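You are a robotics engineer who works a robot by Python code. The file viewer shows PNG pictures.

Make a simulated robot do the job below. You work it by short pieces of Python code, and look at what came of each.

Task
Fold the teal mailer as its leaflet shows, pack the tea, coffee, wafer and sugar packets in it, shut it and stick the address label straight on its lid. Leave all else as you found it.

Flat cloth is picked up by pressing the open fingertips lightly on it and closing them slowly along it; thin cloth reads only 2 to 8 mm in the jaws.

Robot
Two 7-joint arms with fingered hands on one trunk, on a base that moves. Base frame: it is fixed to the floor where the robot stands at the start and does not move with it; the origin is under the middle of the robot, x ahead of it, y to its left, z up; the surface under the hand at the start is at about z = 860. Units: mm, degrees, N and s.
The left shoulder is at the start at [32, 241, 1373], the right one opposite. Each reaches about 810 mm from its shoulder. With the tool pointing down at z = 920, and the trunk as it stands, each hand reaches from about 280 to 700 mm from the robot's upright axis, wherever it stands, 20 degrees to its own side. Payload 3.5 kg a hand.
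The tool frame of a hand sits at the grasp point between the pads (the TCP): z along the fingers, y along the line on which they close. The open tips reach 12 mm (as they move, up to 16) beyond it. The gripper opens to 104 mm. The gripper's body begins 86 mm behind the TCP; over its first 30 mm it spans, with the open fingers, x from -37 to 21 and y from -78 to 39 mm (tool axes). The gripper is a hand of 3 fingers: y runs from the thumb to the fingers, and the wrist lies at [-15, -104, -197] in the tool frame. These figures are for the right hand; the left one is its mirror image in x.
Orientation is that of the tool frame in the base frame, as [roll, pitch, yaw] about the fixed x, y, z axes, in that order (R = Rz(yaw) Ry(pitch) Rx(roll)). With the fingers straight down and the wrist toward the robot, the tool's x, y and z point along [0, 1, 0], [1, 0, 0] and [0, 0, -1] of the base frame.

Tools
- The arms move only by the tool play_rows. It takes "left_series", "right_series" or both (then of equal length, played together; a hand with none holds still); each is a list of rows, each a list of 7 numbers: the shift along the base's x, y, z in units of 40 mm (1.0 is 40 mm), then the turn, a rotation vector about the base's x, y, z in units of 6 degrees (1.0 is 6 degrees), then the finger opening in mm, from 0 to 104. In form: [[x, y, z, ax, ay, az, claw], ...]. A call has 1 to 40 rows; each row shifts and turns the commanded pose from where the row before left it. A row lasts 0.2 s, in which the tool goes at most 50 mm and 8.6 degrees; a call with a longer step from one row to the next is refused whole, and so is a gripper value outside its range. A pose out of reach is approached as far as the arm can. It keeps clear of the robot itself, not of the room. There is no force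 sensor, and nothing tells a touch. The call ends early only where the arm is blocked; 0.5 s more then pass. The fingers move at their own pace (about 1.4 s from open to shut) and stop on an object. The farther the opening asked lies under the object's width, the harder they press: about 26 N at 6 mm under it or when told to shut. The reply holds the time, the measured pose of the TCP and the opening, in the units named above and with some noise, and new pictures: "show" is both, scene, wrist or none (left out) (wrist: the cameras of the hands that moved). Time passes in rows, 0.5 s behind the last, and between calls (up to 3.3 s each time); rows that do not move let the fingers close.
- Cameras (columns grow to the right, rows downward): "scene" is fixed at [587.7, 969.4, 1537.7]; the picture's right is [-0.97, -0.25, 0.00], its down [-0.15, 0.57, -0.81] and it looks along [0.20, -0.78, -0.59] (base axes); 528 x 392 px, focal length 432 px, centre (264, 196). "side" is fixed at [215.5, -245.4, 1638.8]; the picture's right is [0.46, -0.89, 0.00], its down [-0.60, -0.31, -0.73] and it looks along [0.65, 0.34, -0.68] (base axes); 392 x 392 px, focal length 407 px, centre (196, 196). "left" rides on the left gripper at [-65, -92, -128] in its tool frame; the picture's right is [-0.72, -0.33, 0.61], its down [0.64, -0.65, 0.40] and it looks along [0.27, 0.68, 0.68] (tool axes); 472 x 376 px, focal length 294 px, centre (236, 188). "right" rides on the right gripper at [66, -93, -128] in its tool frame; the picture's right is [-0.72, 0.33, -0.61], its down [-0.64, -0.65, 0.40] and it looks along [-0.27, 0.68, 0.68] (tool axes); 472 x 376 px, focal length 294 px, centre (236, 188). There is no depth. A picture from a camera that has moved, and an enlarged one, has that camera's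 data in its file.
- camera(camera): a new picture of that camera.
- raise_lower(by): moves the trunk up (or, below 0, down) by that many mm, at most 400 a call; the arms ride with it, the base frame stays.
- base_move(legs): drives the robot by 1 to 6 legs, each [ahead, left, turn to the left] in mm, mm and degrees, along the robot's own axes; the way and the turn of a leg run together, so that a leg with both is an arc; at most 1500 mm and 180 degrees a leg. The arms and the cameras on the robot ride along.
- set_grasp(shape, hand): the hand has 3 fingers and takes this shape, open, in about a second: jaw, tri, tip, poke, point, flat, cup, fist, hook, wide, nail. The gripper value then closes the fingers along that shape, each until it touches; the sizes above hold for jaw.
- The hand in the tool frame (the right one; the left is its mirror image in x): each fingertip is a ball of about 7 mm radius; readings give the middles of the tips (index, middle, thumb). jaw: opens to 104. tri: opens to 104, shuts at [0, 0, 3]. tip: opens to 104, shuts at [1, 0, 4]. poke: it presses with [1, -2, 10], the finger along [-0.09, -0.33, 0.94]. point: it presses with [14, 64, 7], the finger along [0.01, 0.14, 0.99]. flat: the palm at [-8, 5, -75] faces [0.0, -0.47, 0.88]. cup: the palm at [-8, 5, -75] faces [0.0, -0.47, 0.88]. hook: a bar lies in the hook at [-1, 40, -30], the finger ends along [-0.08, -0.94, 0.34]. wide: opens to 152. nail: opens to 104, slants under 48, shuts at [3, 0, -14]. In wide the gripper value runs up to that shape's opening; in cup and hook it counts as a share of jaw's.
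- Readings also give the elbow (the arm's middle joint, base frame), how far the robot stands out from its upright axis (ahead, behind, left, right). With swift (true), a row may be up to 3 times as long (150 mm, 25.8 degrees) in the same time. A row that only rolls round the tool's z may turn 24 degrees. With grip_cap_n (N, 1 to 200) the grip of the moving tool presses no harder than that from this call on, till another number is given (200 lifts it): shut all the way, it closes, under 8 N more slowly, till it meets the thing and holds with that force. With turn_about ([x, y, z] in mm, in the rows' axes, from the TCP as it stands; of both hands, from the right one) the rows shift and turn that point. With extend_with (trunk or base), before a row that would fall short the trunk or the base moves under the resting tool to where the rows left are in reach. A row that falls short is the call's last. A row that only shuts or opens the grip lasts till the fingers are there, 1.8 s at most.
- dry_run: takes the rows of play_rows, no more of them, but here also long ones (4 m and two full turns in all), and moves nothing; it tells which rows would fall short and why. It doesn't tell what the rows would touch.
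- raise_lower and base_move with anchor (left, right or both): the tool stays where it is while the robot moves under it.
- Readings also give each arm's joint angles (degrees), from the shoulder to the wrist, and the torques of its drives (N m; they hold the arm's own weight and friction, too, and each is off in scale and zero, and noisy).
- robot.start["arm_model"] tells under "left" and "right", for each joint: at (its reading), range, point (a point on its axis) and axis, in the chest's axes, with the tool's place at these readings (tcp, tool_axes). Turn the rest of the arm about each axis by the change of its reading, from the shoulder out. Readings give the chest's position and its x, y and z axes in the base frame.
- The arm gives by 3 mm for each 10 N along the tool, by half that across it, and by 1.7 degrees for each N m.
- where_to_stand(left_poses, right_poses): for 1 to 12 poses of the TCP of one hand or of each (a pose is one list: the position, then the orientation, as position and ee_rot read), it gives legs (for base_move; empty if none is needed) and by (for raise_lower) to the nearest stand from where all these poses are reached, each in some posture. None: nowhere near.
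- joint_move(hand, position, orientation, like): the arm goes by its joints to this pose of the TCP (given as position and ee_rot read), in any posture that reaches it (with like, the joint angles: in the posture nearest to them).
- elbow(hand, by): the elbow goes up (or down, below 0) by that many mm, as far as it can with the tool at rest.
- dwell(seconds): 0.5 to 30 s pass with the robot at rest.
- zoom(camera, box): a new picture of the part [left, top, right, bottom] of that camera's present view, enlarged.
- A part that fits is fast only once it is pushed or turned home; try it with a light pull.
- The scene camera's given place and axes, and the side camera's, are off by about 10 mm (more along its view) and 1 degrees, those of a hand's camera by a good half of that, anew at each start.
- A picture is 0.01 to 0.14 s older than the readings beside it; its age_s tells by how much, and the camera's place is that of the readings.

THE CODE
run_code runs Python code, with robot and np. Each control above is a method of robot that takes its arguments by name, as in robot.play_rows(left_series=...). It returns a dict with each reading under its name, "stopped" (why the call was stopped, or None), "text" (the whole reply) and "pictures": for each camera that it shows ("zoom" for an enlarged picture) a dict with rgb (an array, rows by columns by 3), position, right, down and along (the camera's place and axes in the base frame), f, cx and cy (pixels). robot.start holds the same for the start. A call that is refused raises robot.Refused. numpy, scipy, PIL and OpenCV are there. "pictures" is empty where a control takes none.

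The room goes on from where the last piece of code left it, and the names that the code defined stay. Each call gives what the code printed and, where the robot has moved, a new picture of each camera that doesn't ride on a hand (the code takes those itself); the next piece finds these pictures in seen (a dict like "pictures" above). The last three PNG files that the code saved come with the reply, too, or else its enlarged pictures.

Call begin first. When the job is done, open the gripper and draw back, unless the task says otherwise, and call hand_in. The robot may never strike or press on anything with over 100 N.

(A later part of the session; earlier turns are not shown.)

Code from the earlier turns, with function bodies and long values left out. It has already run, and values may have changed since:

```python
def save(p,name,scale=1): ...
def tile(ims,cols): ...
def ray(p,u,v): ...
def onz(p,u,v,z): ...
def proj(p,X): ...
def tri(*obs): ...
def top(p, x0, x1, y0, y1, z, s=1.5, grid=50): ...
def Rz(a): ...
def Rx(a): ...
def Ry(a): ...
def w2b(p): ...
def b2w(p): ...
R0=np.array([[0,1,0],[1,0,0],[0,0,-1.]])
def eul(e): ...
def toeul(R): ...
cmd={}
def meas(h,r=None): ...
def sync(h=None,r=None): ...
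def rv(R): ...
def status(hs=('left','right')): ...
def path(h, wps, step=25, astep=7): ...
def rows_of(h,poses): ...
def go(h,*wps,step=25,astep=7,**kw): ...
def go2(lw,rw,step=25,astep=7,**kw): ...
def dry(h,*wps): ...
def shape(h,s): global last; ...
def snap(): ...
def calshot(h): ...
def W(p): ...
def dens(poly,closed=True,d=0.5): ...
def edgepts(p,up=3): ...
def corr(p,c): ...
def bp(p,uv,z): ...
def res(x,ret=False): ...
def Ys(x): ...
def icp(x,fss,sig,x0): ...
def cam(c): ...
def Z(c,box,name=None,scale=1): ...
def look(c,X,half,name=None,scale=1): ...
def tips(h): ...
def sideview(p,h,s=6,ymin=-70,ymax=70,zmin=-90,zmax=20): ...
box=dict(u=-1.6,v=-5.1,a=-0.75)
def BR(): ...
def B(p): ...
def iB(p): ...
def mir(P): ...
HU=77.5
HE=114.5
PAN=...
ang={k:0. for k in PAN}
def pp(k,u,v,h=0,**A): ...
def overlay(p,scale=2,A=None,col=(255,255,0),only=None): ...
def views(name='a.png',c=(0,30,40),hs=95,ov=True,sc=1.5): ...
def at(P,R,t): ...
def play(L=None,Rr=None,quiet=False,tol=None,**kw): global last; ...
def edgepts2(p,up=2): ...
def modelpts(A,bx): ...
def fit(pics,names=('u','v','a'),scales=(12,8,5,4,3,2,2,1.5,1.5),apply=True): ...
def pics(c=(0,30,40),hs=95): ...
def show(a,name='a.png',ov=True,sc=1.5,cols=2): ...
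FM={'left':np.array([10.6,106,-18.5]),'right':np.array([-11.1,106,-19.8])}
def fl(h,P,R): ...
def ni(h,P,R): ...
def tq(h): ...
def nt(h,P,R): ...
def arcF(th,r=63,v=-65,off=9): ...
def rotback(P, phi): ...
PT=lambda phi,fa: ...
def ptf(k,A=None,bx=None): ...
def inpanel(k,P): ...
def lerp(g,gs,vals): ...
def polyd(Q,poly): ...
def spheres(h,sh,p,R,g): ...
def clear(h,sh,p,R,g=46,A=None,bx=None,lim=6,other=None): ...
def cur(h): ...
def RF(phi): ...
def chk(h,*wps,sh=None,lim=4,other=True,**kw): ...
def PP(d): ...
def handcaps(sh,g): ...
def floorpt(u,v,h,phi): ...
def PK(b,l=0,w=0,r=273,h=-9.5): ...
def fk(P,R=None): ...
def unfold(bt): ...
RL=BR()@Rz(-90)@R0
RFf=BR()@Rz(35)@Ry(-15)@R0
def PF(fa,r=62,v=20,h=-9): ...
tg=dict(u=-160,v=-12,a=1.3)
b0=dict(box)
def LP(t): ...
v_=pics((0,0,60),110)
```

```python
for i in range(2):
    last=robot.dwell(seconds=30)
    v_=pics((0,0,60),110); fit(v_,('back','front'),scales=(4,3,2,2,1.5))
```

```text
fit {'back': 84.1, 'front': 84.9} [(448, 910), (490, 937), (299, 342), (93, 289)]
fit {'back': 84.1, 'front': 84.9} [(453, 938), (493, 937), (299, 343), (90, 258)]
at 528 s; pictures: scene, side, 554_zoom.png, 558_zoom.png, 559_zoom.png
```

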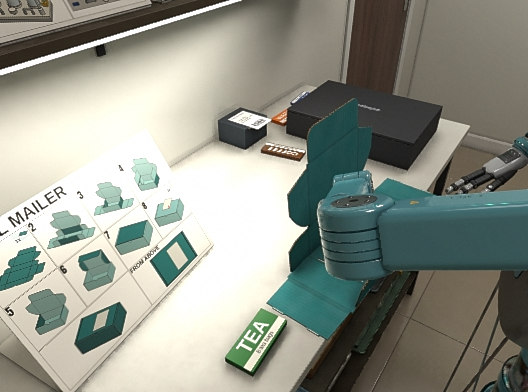

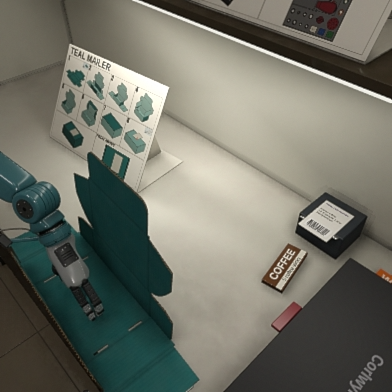

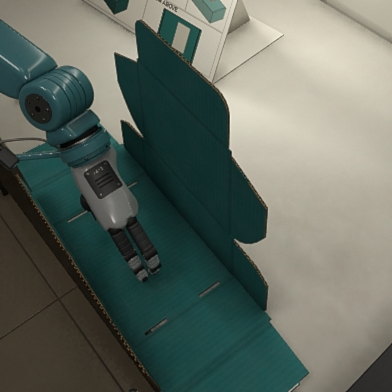

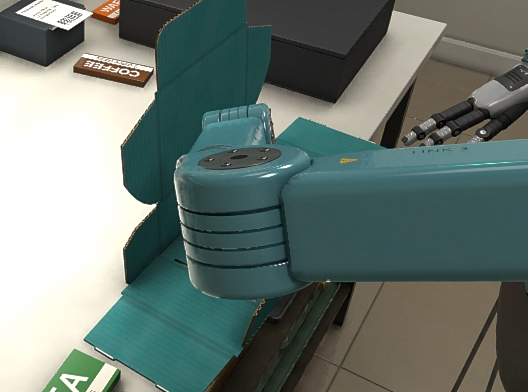

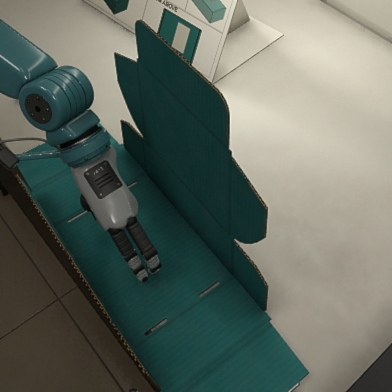

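```python
RL=BR()@Rz(-90)@R0
go('left',(B([0,25,22]),RL),(B([0,25,6]),RL),step=6); print(iB(tips('left')),tq('left'))
def earpose(h,k,a,R,r=55,z=45,A=None):
    s=1 if k[-1]=='L' else -1; su=-1 if k[0]=='f' else 1
    A={**(A or {}),k:a}
    P=pp(k,su*(HU+z),s*(HE+r),-9,**A); n=pp(k,su*(HU+z),s*(HE+r),-10,**A)-P
    p=at(P,R,FM[h]); X,rr,N=spheres(h,'flat',p,R,104); Rp,t=ptf(k,{**ang,**A})
    for d in np.arange(0,30,0.5):
        if (polyd((X+n*d-t)@Rp,PAN[k][3])-rr).min()>-0.3: break
    return (p+n*d,R)
RE=BR()@Rz(55)@Ry(-8)@R0
for a in (0,30,60,90,120): print(a,iB(earpose('right','feR',a,RE,A={'front':90})[0]),clear('right','flat',*earpose('right','feR',a,RE,A={'front':90}),A={'feR':a,'front':90},other=cur('left'),lim=10))
e0=earpose('right','feR',0,RE)
w=[(e0[0]+[-20,0,0],RE)]
print(chk('right',*w),dry('right',*w,*[earpose('right','feR',a,RE,A={'front':90}) for a in (0,30,60,90,120)]))
```

```text
left p [-160.8    8.7   13.1] err [-0.4 -1.2  7.1] rerr [-1.1 -0.2  0.2] gap 97.2 J [  73.   23. -102.   84.   99.  -37.  -44.]
[[ -6.3 -35.5  11.1]
 [  9.6 -34.3  10.7]
 [ -0.7  82.9   9.6]] [ 8.1  1.5  2.   0.4 -0.2  0.   0.1]
0 [-153.6 -247.1   11.9] {'middletip/feR': 0, 'middle/feR': 5}
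30 [-124.9 -244.2   11.9] {'middletip/feR': 0, 'middle/feR': 9}
60 [-101.5 -227.4   11.9] {'middletip/feR': 0, 'indextip/feR': 8}
90 [ -89.6 -205.1   11.9] {'middletip/feR': 5, 'index/feR': 7, 'indextip/feR': 0}
120 [ -84.8 -185.8   11.9] {'thumbtip/front': 6, 'indextip/feR': 0, 'index/feR': 4, 'thumbtip/feR': 6}
{} every row is in reach
right fingertips at the last pose, as now bent (base frame): [[469.0, 106.0, 910.0], [490.0, 92.0, 907.0], [418.0, 109.0, 927.0]]
at 530 s; pictures: scene, side
```

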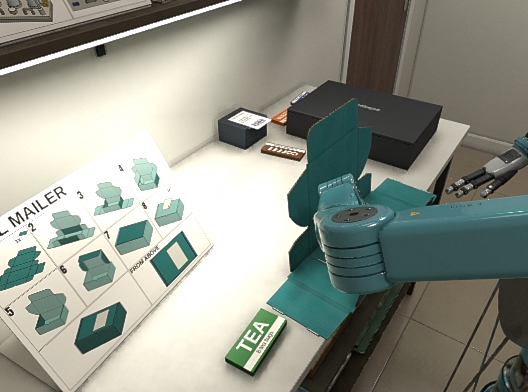

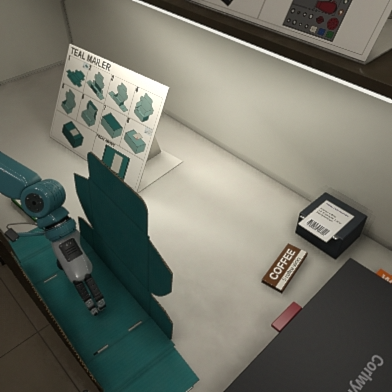

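```python
def REf(h,a): return BR()@Rz((1 if h=='right' else -1)*max(55,a-8))@Ry(-8)@R0
go('right',*w,step=15)
go('right',*[earpose('right','feR',a,REf('right',a),A={'front':min(91,85+a/3)}) for a in np.arange(-3,118,7)],step=10)
ang.update(feR=112,front=88)
v_=pics((0,-60,50),80); fit(v_,('u','v','a','feR','front'),scales=(10,8,5,4,3,2,2,1.5)); show(v_); print(inpanel('feR',tips('right')))
```

```text
right p [-345.3 -257.6   10.9] err [-1.   0.9  0. ] rerr [ 0.1 -0.1 -0.1] gap 96.2 J [-18.  86. -38. 131.  -5.  -8.  48.]
right p [-165.9 -215.2   13. ] err [ 1.5 -1.4  2.1] rerr [-0.1 -0.1  0.1] gap 96.2 J [ 52.  47. -67.  77. 112. -70. -93.]
fit {'u': -160.9, 'v': -14.4, 'a': -1.1, 'feR': 116.0, 'front': 88.6} [(550, 1047), (325, 639), (191, 288), (84, 373)]
[[-126.4 -147.7  -19. ]
 [-120.6 -171.5  -12.7]
 [-142.  -113.   -56.3]]
at 538 s; pictures: scene, side, a.png
```

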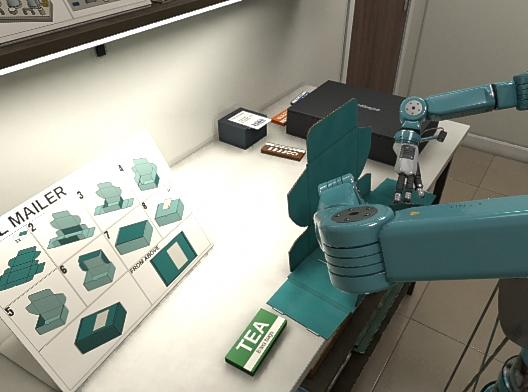

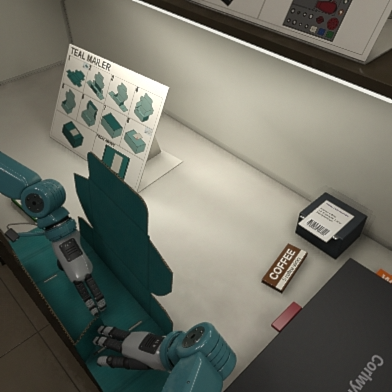

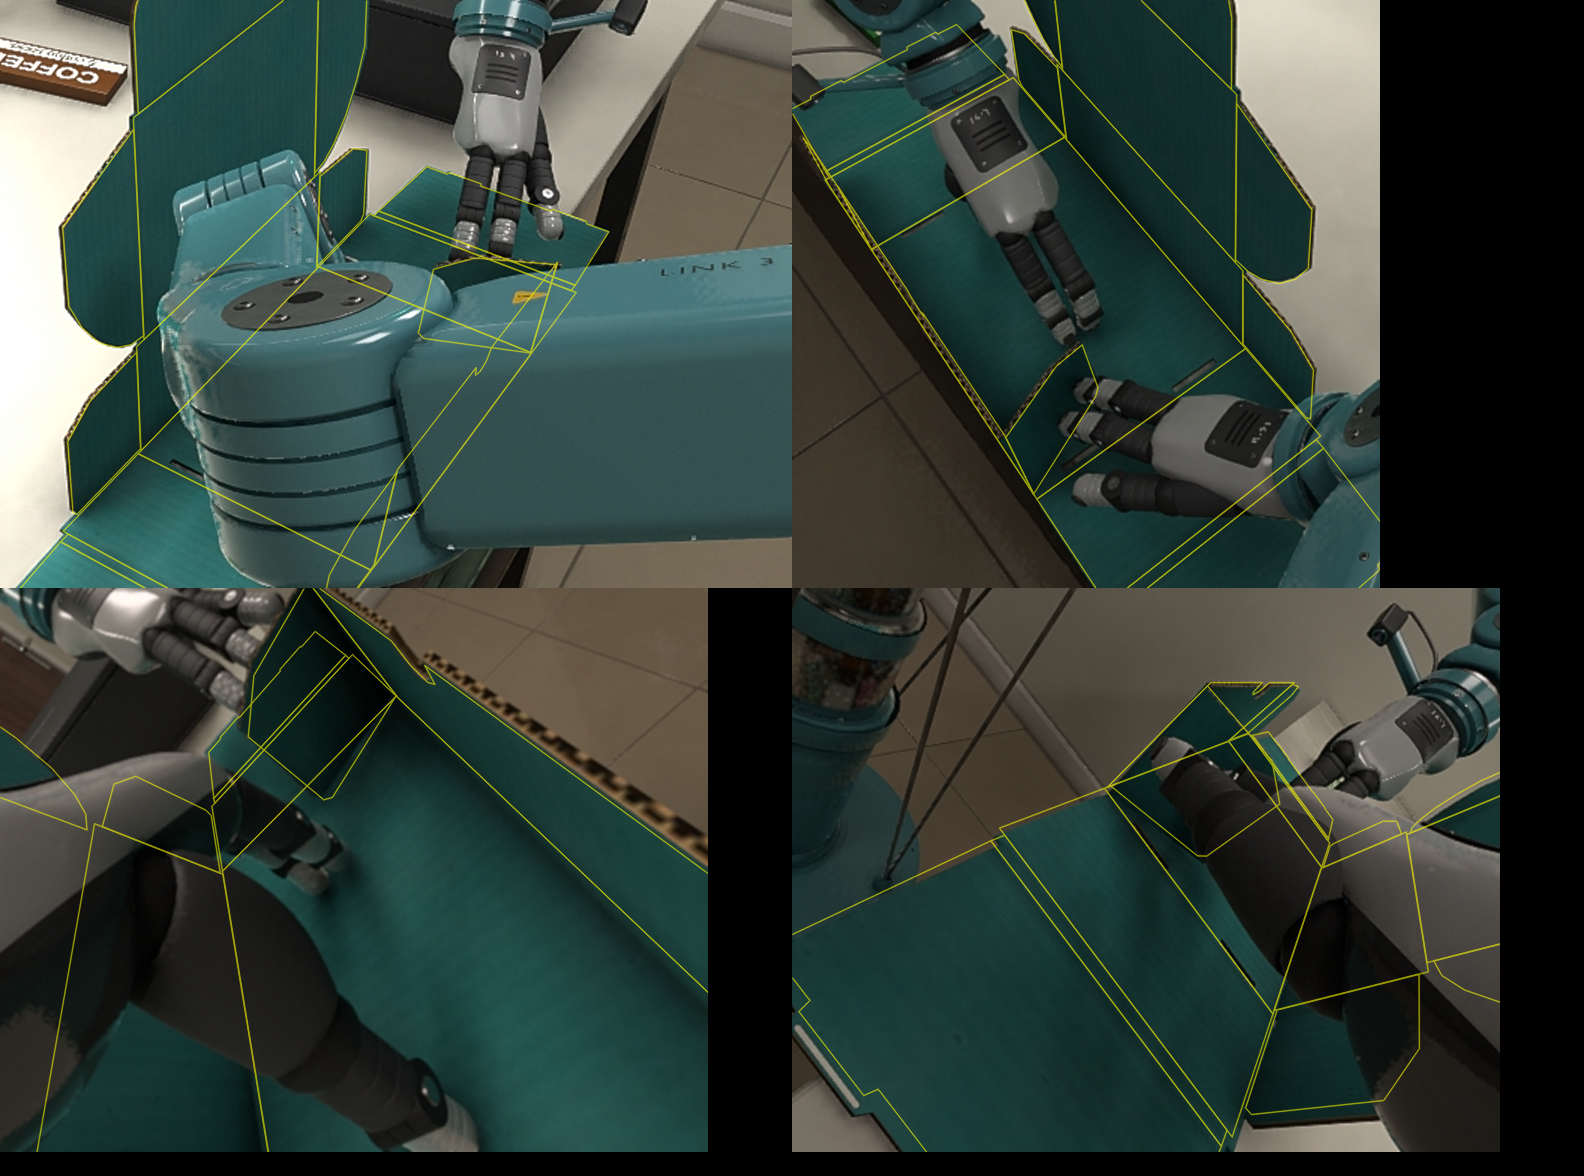

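```python
Rc=cmd['right'][1]
go('right',*[earpose('right','feR',a,Rc) for a in (105,95,85,75,65)],step=10)
ang['feR']=85
def REb(h,a): return BR()@Rz((1 if h=='right' else -1)*np.interp(a,[0,40,110],[95,92,72]))@Ry(-12)@R0
def eb(h,k,a): return earpose(h,k,a,REb(h,a),r=np.interp(a,[0,60],[46,55]),z=38,A={'back':min(91,ang['back']+max(a,0)/4)})
for a in (0,20,40,60,90,118): print(a,iB(eb('right','beR',a)[0]),clear('right','flat',*eb('right','beR',a),A={'beR':a,'back':min(91,84+a/4)},other=cur('left'),lim=10))
e0=eb('right','beR',0)
w=[(cmd['right'][0]+[0,-65,0],REb('right',0)),(e0[0]+[12,-60,0],),(e0[0]+[12,0,0],)]
print(chk('right',*w),dry('right',*w,*[eb('right','beR',a) for a in (0,30,60,90,120)]))
v_=pics((0,-60,50),80); fit(v_,('u','v','a','feR','front'),scales=(10,8,5,4,3,2,2,1.5)); show(v_)
```

```text
right p [-178.2 -261.9   13.8] err [-1.3 -1.4  0.9] rerr [-0.1 -0.2  0. ] gap 96.2 J [ 49.  52. -65.  77. 114. -73. -98.]
0 [  88.5 -260.4   -3.3] {'middletip/beR': 1, 'index/beR': 2, 'indextip/beR': 3, 'middle/beR': 0, 'flange/blackbox': -19, 'cam/blackbox': -6, 'body/blackbox': -13}
20 [  80.4 -269.    -2.3] {'indextip/beR': 0, 'index/beR': 4, 'thumb/blackbox': 7, 'flange/blackbox': -18, 'cam/blackbox': 4, 'body/blackbox': -14}
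40 [  50.2 -265.6   -2.5] {'middletip/beR': 10, 'index/beR': 8, 'indextip/beR': 0, 'flange/blackbox': -19, 'body/blackbox': -13}
60 [  16.8 -248.3   -2.9] {'middletip/beR': 0, 'index/beR': 9, 'indextip/beR': 0, 'middle/beR': 9, 'flange/blackbox': -12, 'body/blackbox': -1}
90 [  -9.6 -218.4   -3.1] {'indextip/feR': 0, 'index/feR': 8, 'middletip/beR': 0, 'indextip/beR': 7}
118 [ -16.6 -187.9   -3.1] {'indextip/feR': 3, 'index/feR': -9, 'thumbtip/feR': 6, 'middletip/beR': 0}
{'flange/blackbox': (-19, 15), 'body/blackbox': (-17, 13), 'thumb/blackbox': (-16, 10), 'cam/blackbox': (-16, 15), 'indextip/beR': (-9, 20), 'index/beR': (-9, 20)} right hand would fall short: row 3, 4 (row 3: the arm is stretched; short by 26.0 mm and 0.0 degrees; another posture of the arm reaches the last pose; with extend_with the robot looks for a place from which the rows are in reach)
right fingertips at the last pose, as now bent (base frame): [[511.0, 96.0, 902.0], [535.0, 89.0, 898.0], [461.0, 82.0, 915.0]]
fit {'u': -161.0, 'v': -14.1, 'a': -1.1, 'feR': 73.5, 'front': 87.0} [(570, 1016), (387, 718), (195, 268), (87, 378)]
at 539 s; pictures: scene, side, a.png
```

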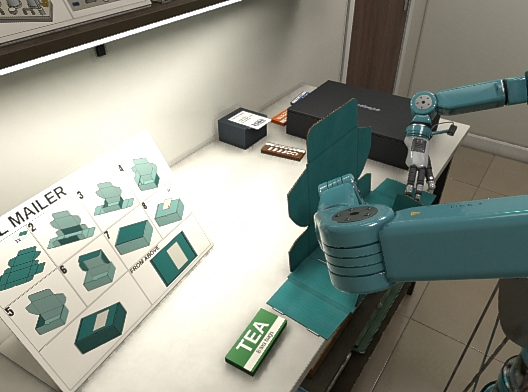

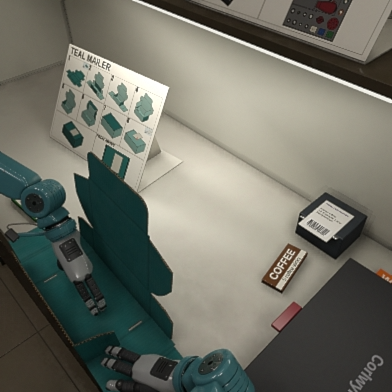

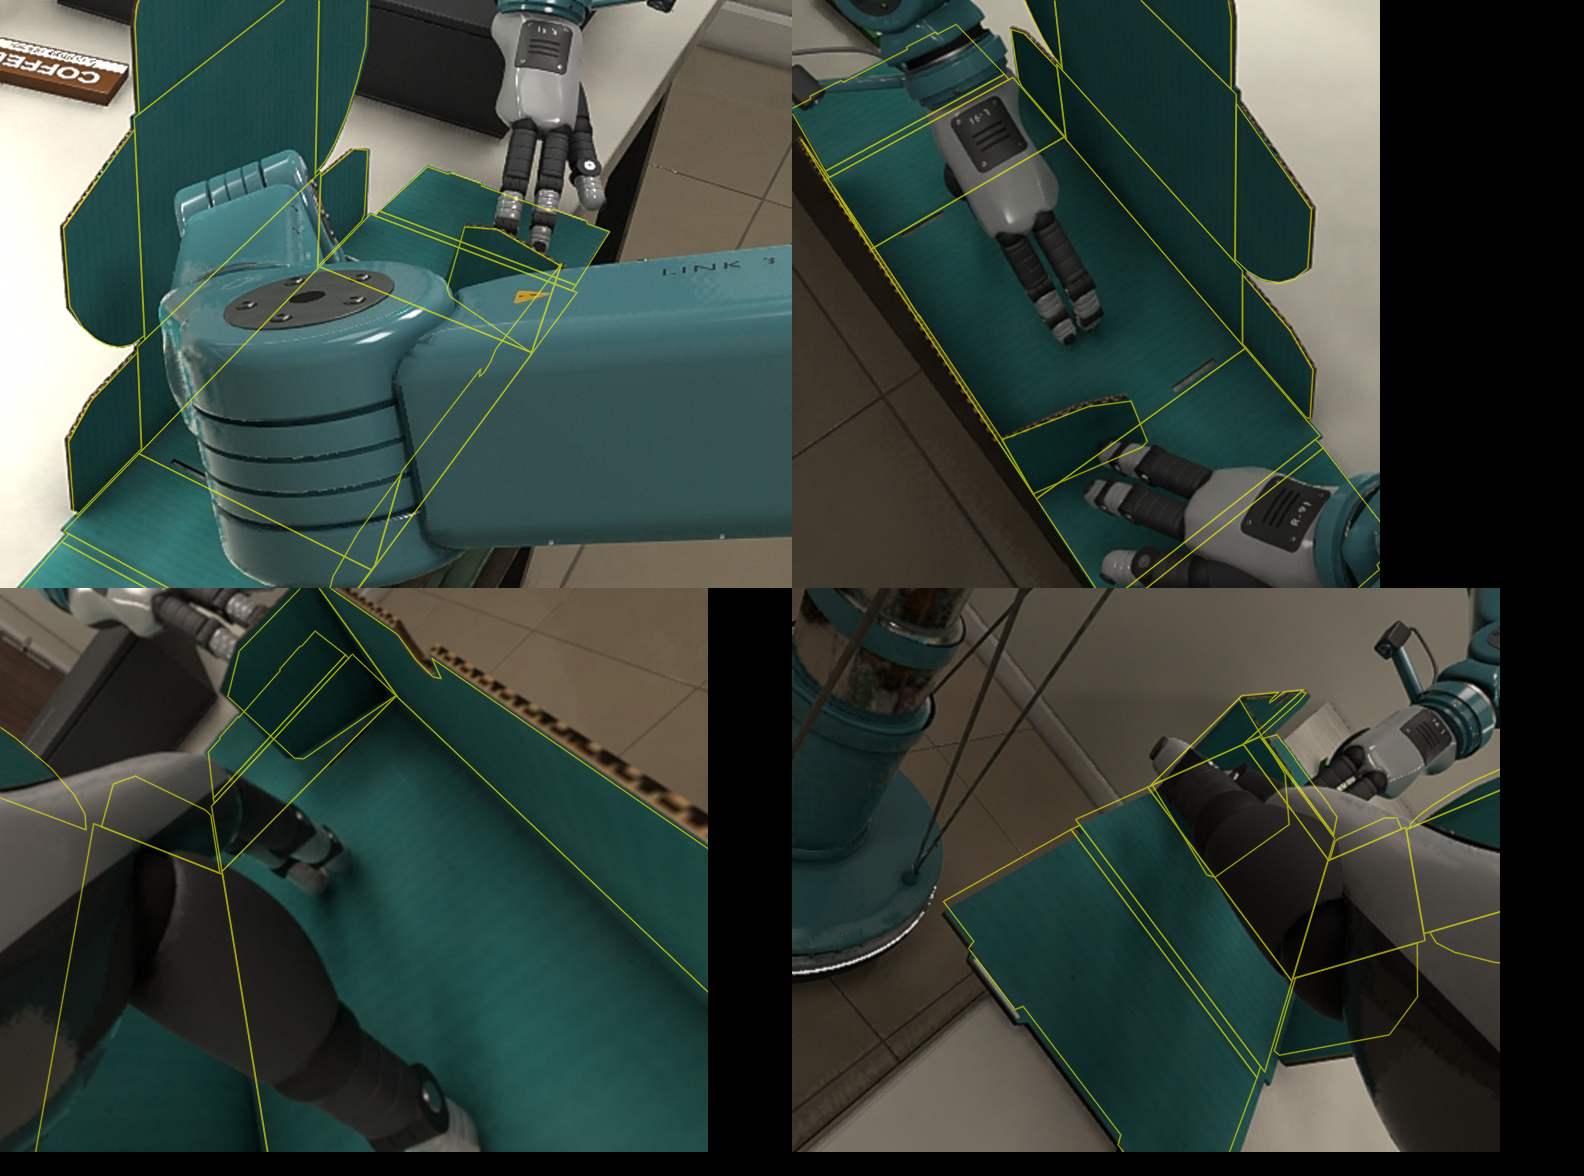

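```python
zb=Z('scene',(270,70,470,190)); zc=Z('side',(250,230,392,392))
show([zb,zc],ov=False)
def REb(h,a): return BR()@Rz((1 if h=='right' else -1)*np.interp(a,[0,40,110],[93,90,80]))@Ry(8)@R0
for a in (0,20,40,60,90,120): print(a,iB(eb('right','beR',a)[0]),clear('right','flat',*eb('right','beR',a),A={'beR':a,'back':min(91,84+a/4)},other=cur('left'),lim=14))
e0=eb('right','beR',0)
w=[(cmd['right'][0]+[0,-30,15],),(e0[0]+[-60,-42,5],REb('right',0)),(e0[0]+[10,-42,5],),(e0[0]+[10,0,0],)]
print(chk('right',*w,lim=8),dry('right',*w,*[eb('right','beR',a) for a in (0,30,60,90,120)]))
```

```text
0 [  87.  -268.6   33.1] {'middletip/beR': 1, 'index/beR': 2, 'indextip/beR': 3, 'middle/beR': 0}
20 [  78.5 -277.5   34.2] {'indextip/beR': 0, 'index/beR': 2}
40 [  48.2 -274.9   34. ] {'middletip/beR': 12, 'index/beR': 5, 'indextip/beR': 0}
60 [  18.9 -258.5   33.6] {'middletip/beR': 3, 'index/beR': 6, 'indextip/beR': 0, 'middle/beR': 9}
90 [  -2.  -229.    33.4] {'indextip/feR': 0, 'index/feR': 0, 'middletip/beR': 1, 'index/beR': 13, 'indextip/beR': 7, 'middle/beR': 8}
120 [  -4.3 -199.    33.4] {'thumb/feR': 10, 'index/feR': 7, 'thumbtip/feR': -6, 'middletip/beR': 0, 'middle/beR': 7}
{'thumb/blackbox': (5, 9), 'middletip/beR': (7, 11), 'indextip/beR': (-7, 16), 'index/beR': (-8, 16)} every row is in reach
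right fingertips at the last pose, as now bent (base frame): [[511.0, 94.0, 905.0], [535.0, 89.0, 898.0], [467.0, 80.0, 933.0]]
at 539 s; pictures: scene, side, a.png
```

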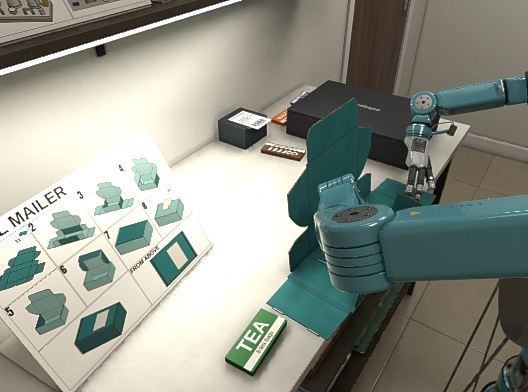

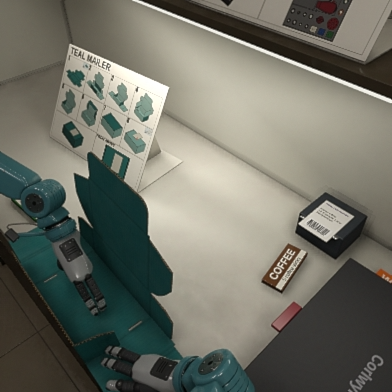

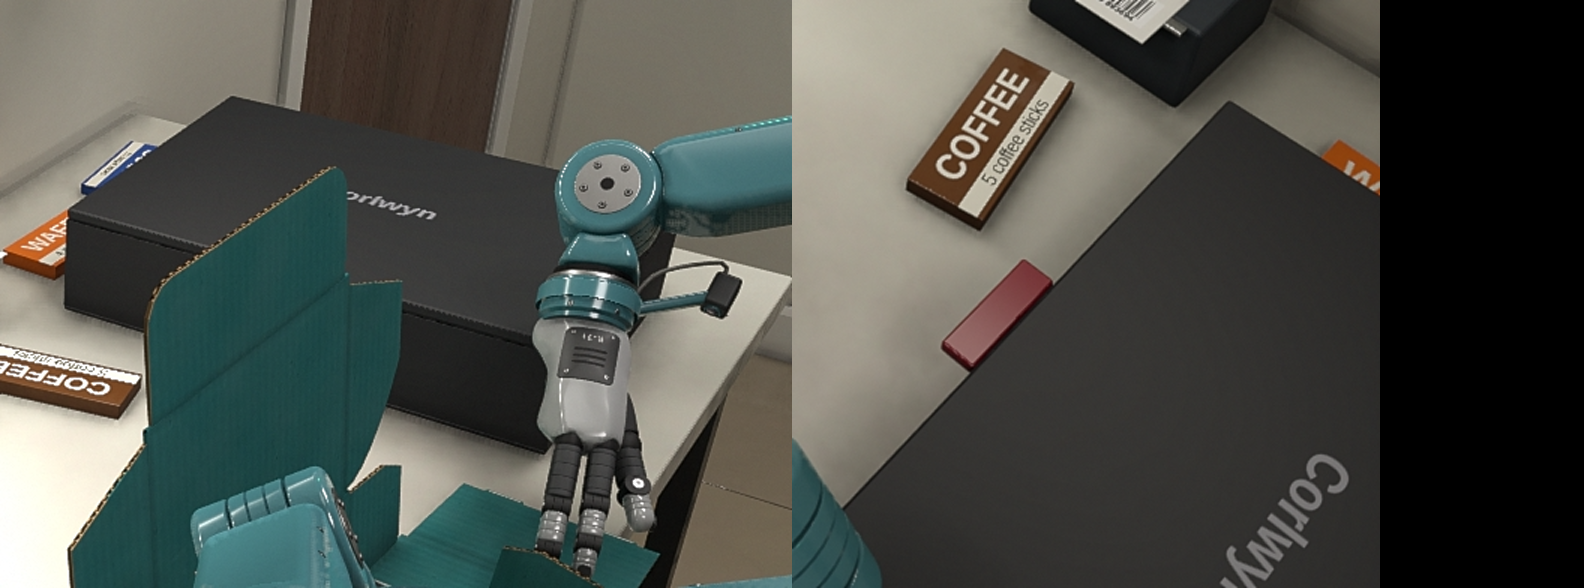

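```python
print(tri((zb,68/1.5,209/1.5),(zc,436/1.5,101/1.5)),onz(zb,65/1.5,308/1.5,0),onz(zb,545/1.5,455/1.5,0))
def earpose(h,k,a,R,r=55,z=45,A=None):
    s=1 if k[-1]=='L' else -1; su=-1 if k[0]=='f' else 1
    A={**(A or {}),k:a}
    P=pp(k,su*(HU+z),s*(HE+r),-9,**A); n=pp(k,su*(HU+z),s*(HE+r),-10,**A)-P
    p=at(P,R,FM[h]); X,rr,N=spheres(h,'flat',p,R,104); Rp,t=ptf(k,{**ang,**A})
    for d in np.arange(45,-1,-0.5):
        if (polyd((X+n*d-t)@Rp,PAN[k][3])-rr).min()<-0.3: break
    return (p+n*d,R)
def eb(h,k,a): return earpose(h,k,a,REb(h,a),r=np.interp(a,[0,50,90],[42,42,52]),z=38,A={'back':min(91,ang['back']+max(a,0)/4)})
for a in (0,20,40,60,90,120):
    e=eb('right','beR',a); A={'beR':a,'back':min(91,84+a/4)}; Rp,t=ptf('beR',{**ang,**A})
    print(a,iB(e[0]),clear('right','flat',*e,A=A,other=cur('left'),lim=12),((e[0]+e[1]@[12,96.5,-25]-t)@Rp),((e[0]+e[1]@FM['right']-t)@Rp))
e0=eb('right','beR',0)
w=[(cmd['right'][0]+[0,-30,15],),(e0[0]+[-80,-45,10],REb('right',0)),(e0[0]+[8,-45,10],),(e0[0]+[8,0,0],)]
print(chk('right',*w,lim=8),dry('right',*w,*[eb('right','beR',a) for a in (0,30,60,90,120)]))
```

```text
(array([ 282. , -348.4,   93.5]), np.float64(0.5993491608323692)) [ 285.5 -354.     0. ] [-127.1 -369.9    0. ]
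0 [ 107.9 -264.6   30.9] {'indextip/beR': 0, 'index/beR': -1} [ 119.4 -166.3   -7.4] [ 115.6 -156.5  -29.9]
20 [  80.5 -270.8   34.2] {'indextip/beR': 0, 'index/beR': 2} [ 121.3 -172.8   -6.5] [ 115.5 -156.5  -24.4]
40 [  54.3 -266.9   34.1] {'middletip/beR': 11, 'index/beR': 4, 'indextip/beR': -1} [ 122.1 -177.5   -6.4] [ 115.5 -156.5  -18. ]
60 [  28.9 -255.    33.8] {'middletip/beR': 5, 'index/beR': 5, 'indextip/beR': 0, 'middle/beR': 11} [ 122.1 -182.5   -6.6] [ 115.5 -159.   -11.5]
90 [   1.  -228.5   33.4] {'indextip/feR': 3, 'index/feR': 2, 'middletip/beR': 0, 'indextip/beR': 6, 'middle/beR': 8} [ 122.1 -189.8  -12.8] [ 115.5 -166.5   -7. ]
120 [  -1.5 -200.1   33.5] {'thumb/feR': 11, 'index/feR': 8, 'thumbtip/feR': -6, 'middletip/beR': 0, 'middle/beR': 7} [ 122.1 -184.6  -22.7] [ 115.5 -166.5   -7. ]
{'middletip/beR': (7, 11), 'index/beR': (8, 18)} every row is in reach
right fingertips at the last pose, as now bent (base frame): [[513.0, 92.0, 905.0], [537.0, 87.0, 898.0], [469.0, 78.0, 933.0]]
at 539 s; pictures: scene, side
```

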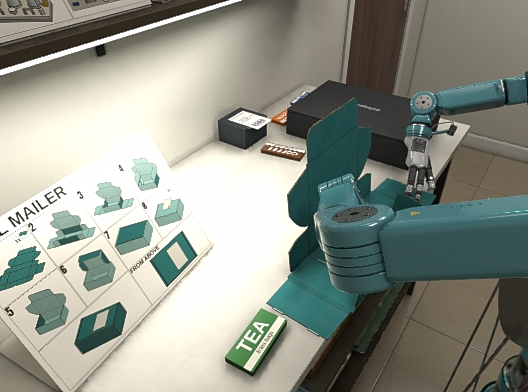

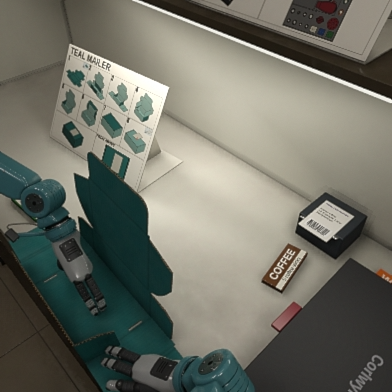

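```python
def eb(h,k,a): return earpose(h,k,a,REb(h,a),r=np.interp(a,[0,50,90,115],[42,40,46,52]),z=38,A={'back':min(91,ang['back']+max(a,0)/4)})
go('right',*w,step=15)
s0=[look('scene',B((80,-160,50)),35),look('side',B((80,-160,50)),45)]
go('right',*[eb('right','beR',a) for a in np.arange(0,120,7)],step=10)
ang.update(beR=115,back=88,feR=85)
v_=pics((0,-60,80),100); fit(v_,('u','v','a','beR','back'),scales=(10,8,5,4,3,2,2,1.5)); show(v_[:3]+s0[:1])
pe=cmd['right'][0].copy()
go('right',(pe+[8,-25,0],),(pe+[16,-55,0],),(pe+[16,-75,10],),(pe+[-20,-85,50],),step=10)
ang.update(beR=78,feR=72)
v_=pics((0,-60,80),100); fit(v_,('u','v','a','beR','back','feR','front'),scales=(10,8,5,4,3,2,2,1.5)); show(v_,'b.png')
```

```text
right p [ -51.6 -282.    29.6] err [-1.5 -1.4 -1.3] rerr [ 0.1  0.1 -0.2] gap 96.2 J [ 66.  37. -70.  52. 101. -73. -85.]
right p [-166.6 -215.    32.3] err [-0.1 -0.1 -1.2] rerr [ 0.1 -0.1 -0. ] gap 96.2 J [ 56.  55. -74. 101.  84. -55. -40.]
fit {'u': -161.0, 'v': -14.1, 'a': -1.2, 'beR': 117.4, 'back': 90.2} [(505, 1129), (332, 797), (180, 262), (159, 419)]
right p [-187.1 -300.6   83.9] err [-0.6 -0.6  0.4] rerr [ 0.1 -0.1 -0. ] gap 96.2 J [ 55.  70. -68. 106.  96. -59. -51.]
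fit {'u': -159.6, 'v': -14.1, 'a': -1.0, 'beR': 69.3, 'back': 86.5, 'feR': 73.1, 'front': 85.4} [(504, 956), (332, 896), (221, 289), (213, 482)]
at 551 s; pictures: scene, side, a.png, b.png
```

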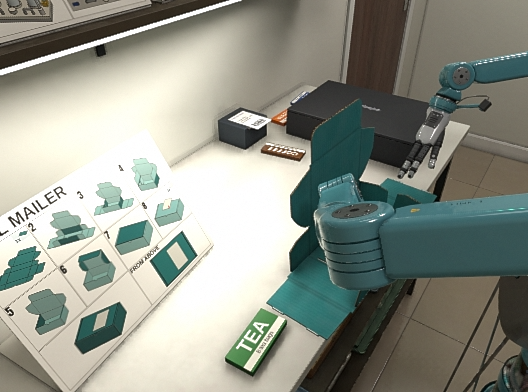

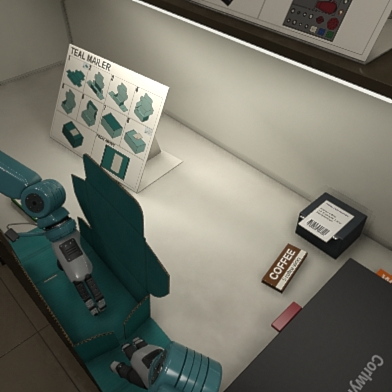

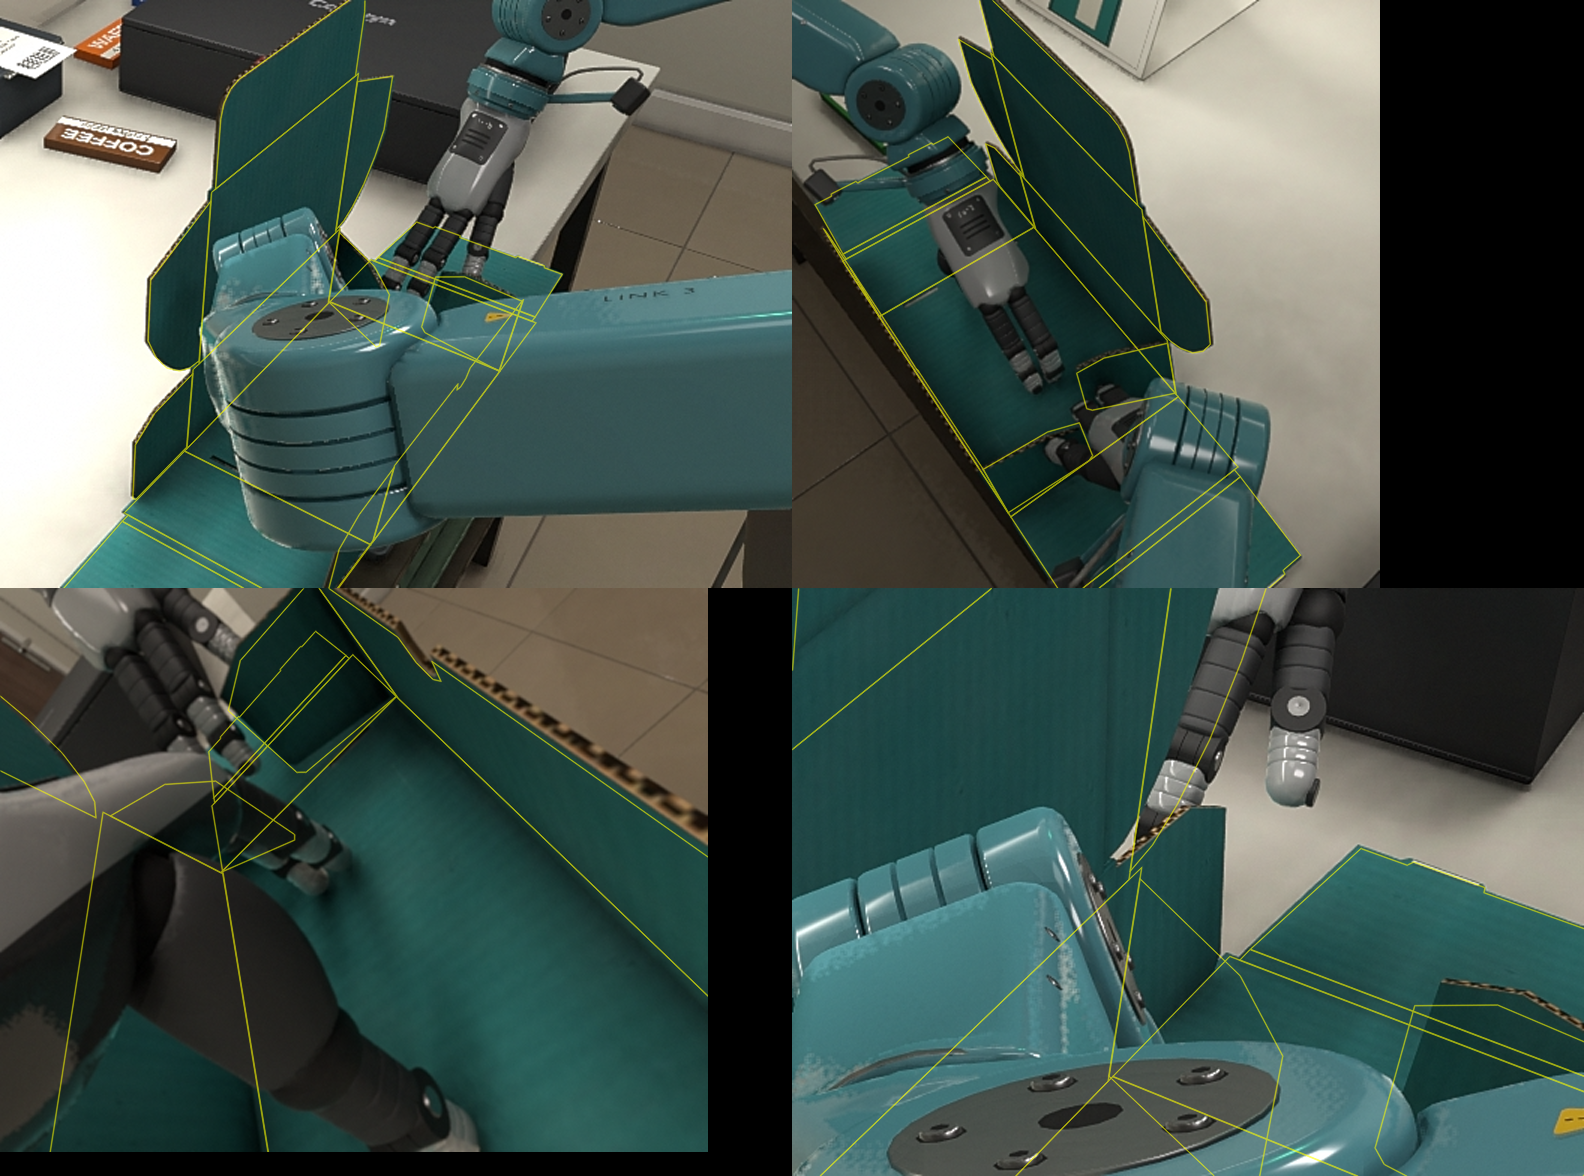

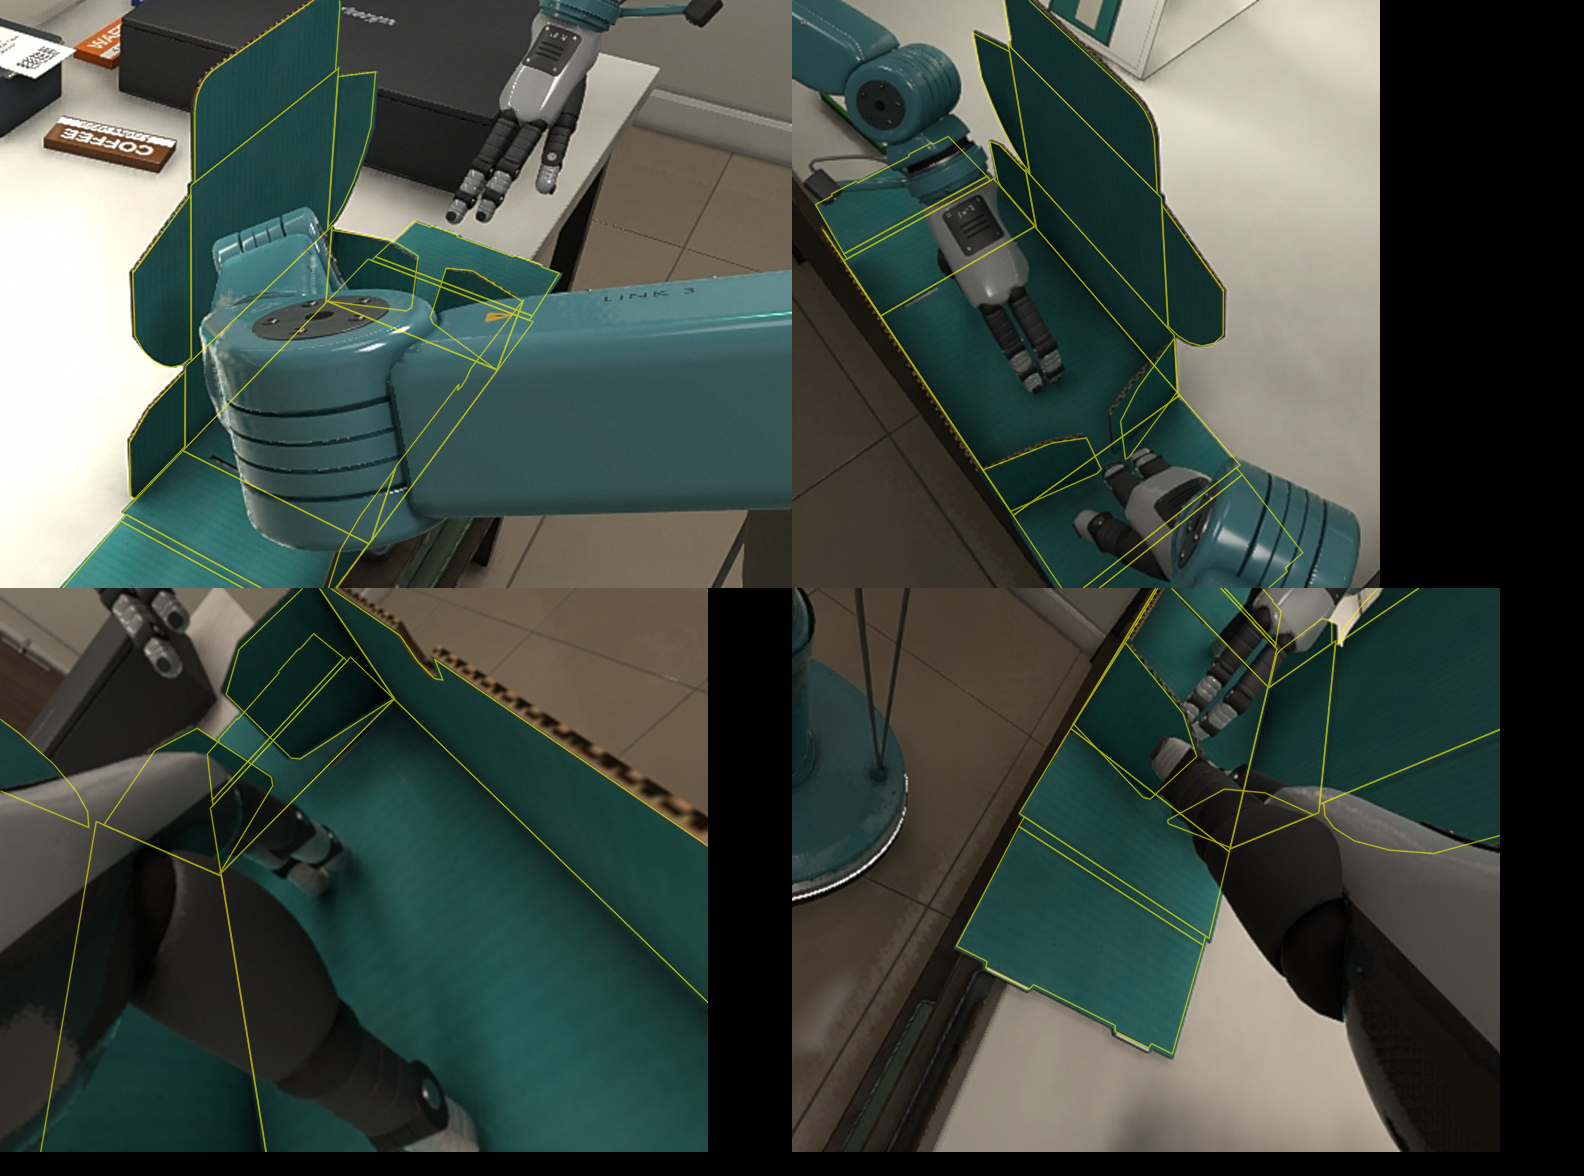

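```python
box.update(u=-160.5); ang.update(beR=75)
def redo_ears(h,n,amax=128):
    sg=1 if h=='right' else -1
    Rb=REb(h,110); 
    e=lambda a: earpose(h,'be'+n,a,Rb,r=50,z=38,A={'back':89})
    w=[(e(70)[0]+BR()@[0,-15*sg,0],Rb)]+[e(a) for a in np.linspace(75,amax,9)]
    go(h,*w,step=12,quiet=True); robot.dwell(seconds=1)
    go(h,*[e(a) for a in np.linspace(amax,65,7)],step=12,quiet=True)
    Rf=REf(h,112)
    f=lambda a: earpose(h,'fe'+n,a,Rf,r=53,A={'front':88})
    w=[(cmd[h][0]+BR()@[0,-12*sg,0],),(f(66)[0]+BR()@[0,-12*sg,0],Rf)]+[f(a) for a in np.linspace(75,amax,9)]
    go(h,*w,step=12,quiet=True); robot.dwell(seconds=1)
    go(h,*[f(a) for a in np.linspace(amax,65,7)],step=12,quiet=True)
    go(h,(cmd[h][0]+BR()@[-10,-20*sg,50],Rb),step=15)
redo_ears('right','R')
ang.update(beR=85,feR=84)
v_=pics((0,-60,80),100); fit(v_,('u','v','a','beR','back','feR','front'),scales=(6,5,4,3,2,2,1.5)); show(v_)
```

```text
right p [-195.1 -277.7   63.9] err [0.3 2.  0.5] rerr [-0.1  0.  -0.2] gap 0.2 J [ 54.  68. -70. 108.  92. -56. -46.]
fit {'u': -160.0, 'v': -14.6, 'a': -1.2, 'beR': 91.9, 'back': 82.9, 'feR': 90.5, 'front': 83.5} [(487, 1002), (397, 906), (225, 287), (276, 508)]
at 566 s; pictures: scene, side, a.png
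```

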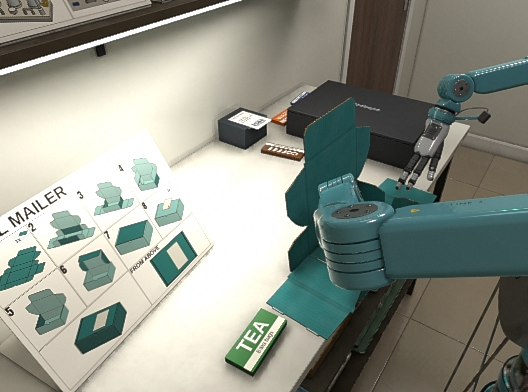

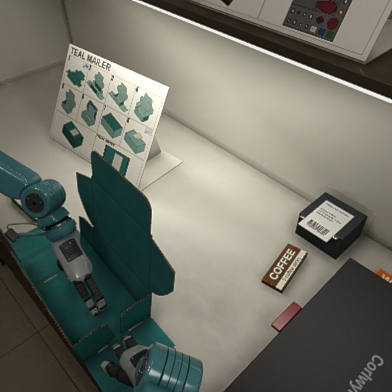

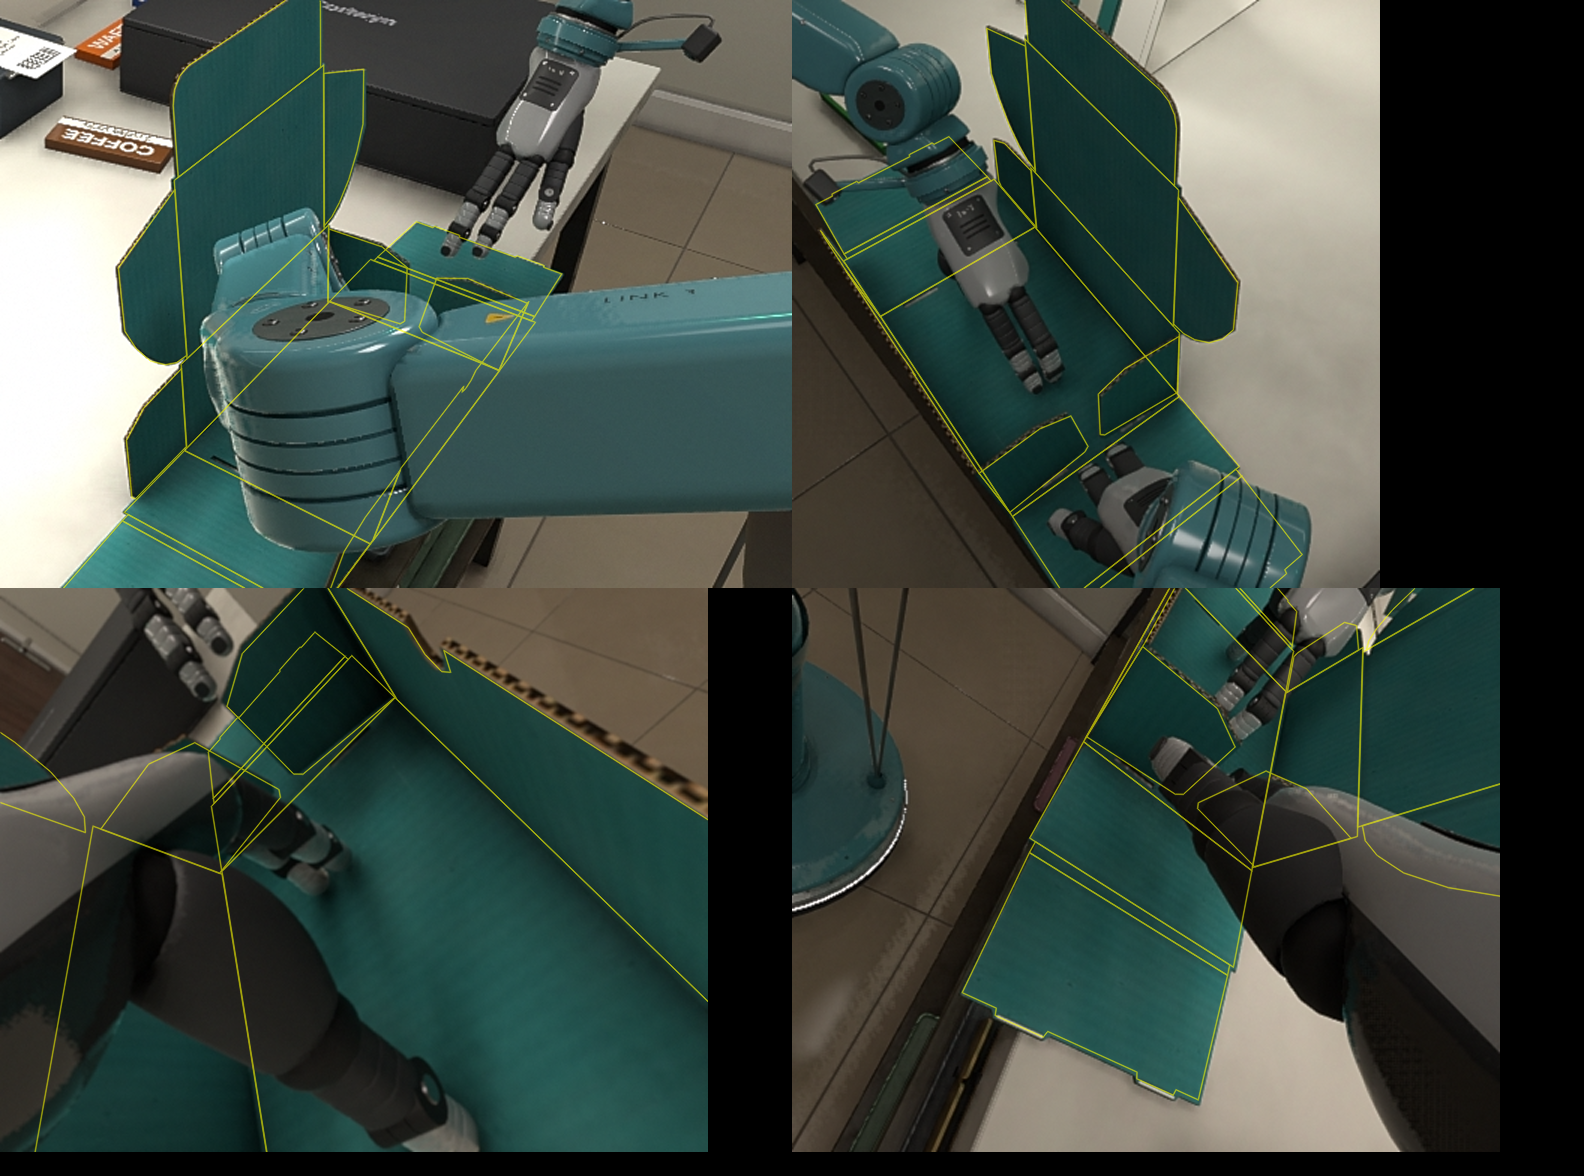

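```python
w=[(cmd['left'][0]+[0,0,100],),(B([-30,240,115]),Rz(-65)@R0),(B([-120,300,70]),Rz(-55)@Ry(-8)@R0)]
print(chk('left',*w),dry('left',*w)); go('left',*w,step=25)
shape('left','flat'); go('left',(None,None,104,4),quiet=True); FM['left']=np.array(last['left_fingertips'][1])
RR=BR()@Rz(90)@R0
w=[(B([-10,-220,125]),RR)]; print(chk('right',*w)); go('right',*w)
shape('right','jaw')
w=[(B([0,-20,115]),RR,104),(B([0,-20,22]),RR)]; print(chk('right',*w),dry('right',*w)); go('right',*w,step=20)
go('right',(B([0,-20,6]),RR),step=6); print(iB(tips('right')),tq('right'))
e0=earpose('left','feL',0,REf('left',0))
w=[(e0[0]+[-18,0,0],e0[1])]
print(FM,chk('left',*w),dry('left',*w,*[earpose('left','feL',a,REf('left',a),A={'front':90}) for a in (0,30,60,90,124)]))
```

```text
{'middletip/floor': (4, 0), 'indextip/floor': (4, 0)} every row is in reach
left fingertips at the last pose, as now bent (base frame): [[563.0, 451.0, 937.0], [580.0, 455.0, 936.0], [542.0, 566.0, 922.0]]
left p [-274.5  289.4   73.3] err [-0.6  1.6  3.3] rerr [-0.   0.2  0.3] gap 99.0 J [  76.   90. -111.  126.   98.  -18.  -41.]
left flat [[-11.3, 92.6, -19.7], [11.0, 102.1, -14.7], [-46.7, 52.1, -44.7]] 0.2
{}
right p [-176.4 -234.8  126.8] err [-1.8 -0.4  1.8] rerr [-0.2  0.3  0.2] gap 0.2 J [ 59.  63. -65. 105. 104. -65. -56.]
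right jaw [[5.5, 60.8, 2.4], [-11.0, 62.6, 3.8], [11.2, -51.9, 4.6]] 97.4
{} every row is in reach
right fingertips at the last pose, as now bent (base frame): [[558.0, 224.0, 879.0], [574.0, 217.0, 878.0], [518.0, 113.0, 881.0]]
right p [-162.4  -35.2   20.1] err [-2.  -0.6 -1.9] rerr [-0.  -0.1  0.1] gap 96.7 J [ 57.  30. -77.  91.  80. -52. -38.]
right p [-161.   -34.2   12.1] err [-0.5  0.4  6.1] rerr [ 1.2 -0.4  0.2] gap 95.6 J [ 56.  30. -77.  89.  80. -51. -40.]
[[ -6.1  39.5   9.6]
 [  9.4  39.8  10.2]
 [ -0.1 -78.9   8.6]] [ 9.5  1.9  1.5  1.  -0.4 -0.1  0. ]
{'left': array([ 10.9, 106.6, -19.3]), 'right': array([-10.5, 105.9, -20.1])} {'middletip/feL': (-2, 5)} every row is in reach
left fingertips at the last pose, as now bent (base frame): [[555.0, 306.0, 907.0], [560.0, 281.0, 909.0], [566.0, 354.0, 929.0]]
at 582 s; pictures: scene, side
```

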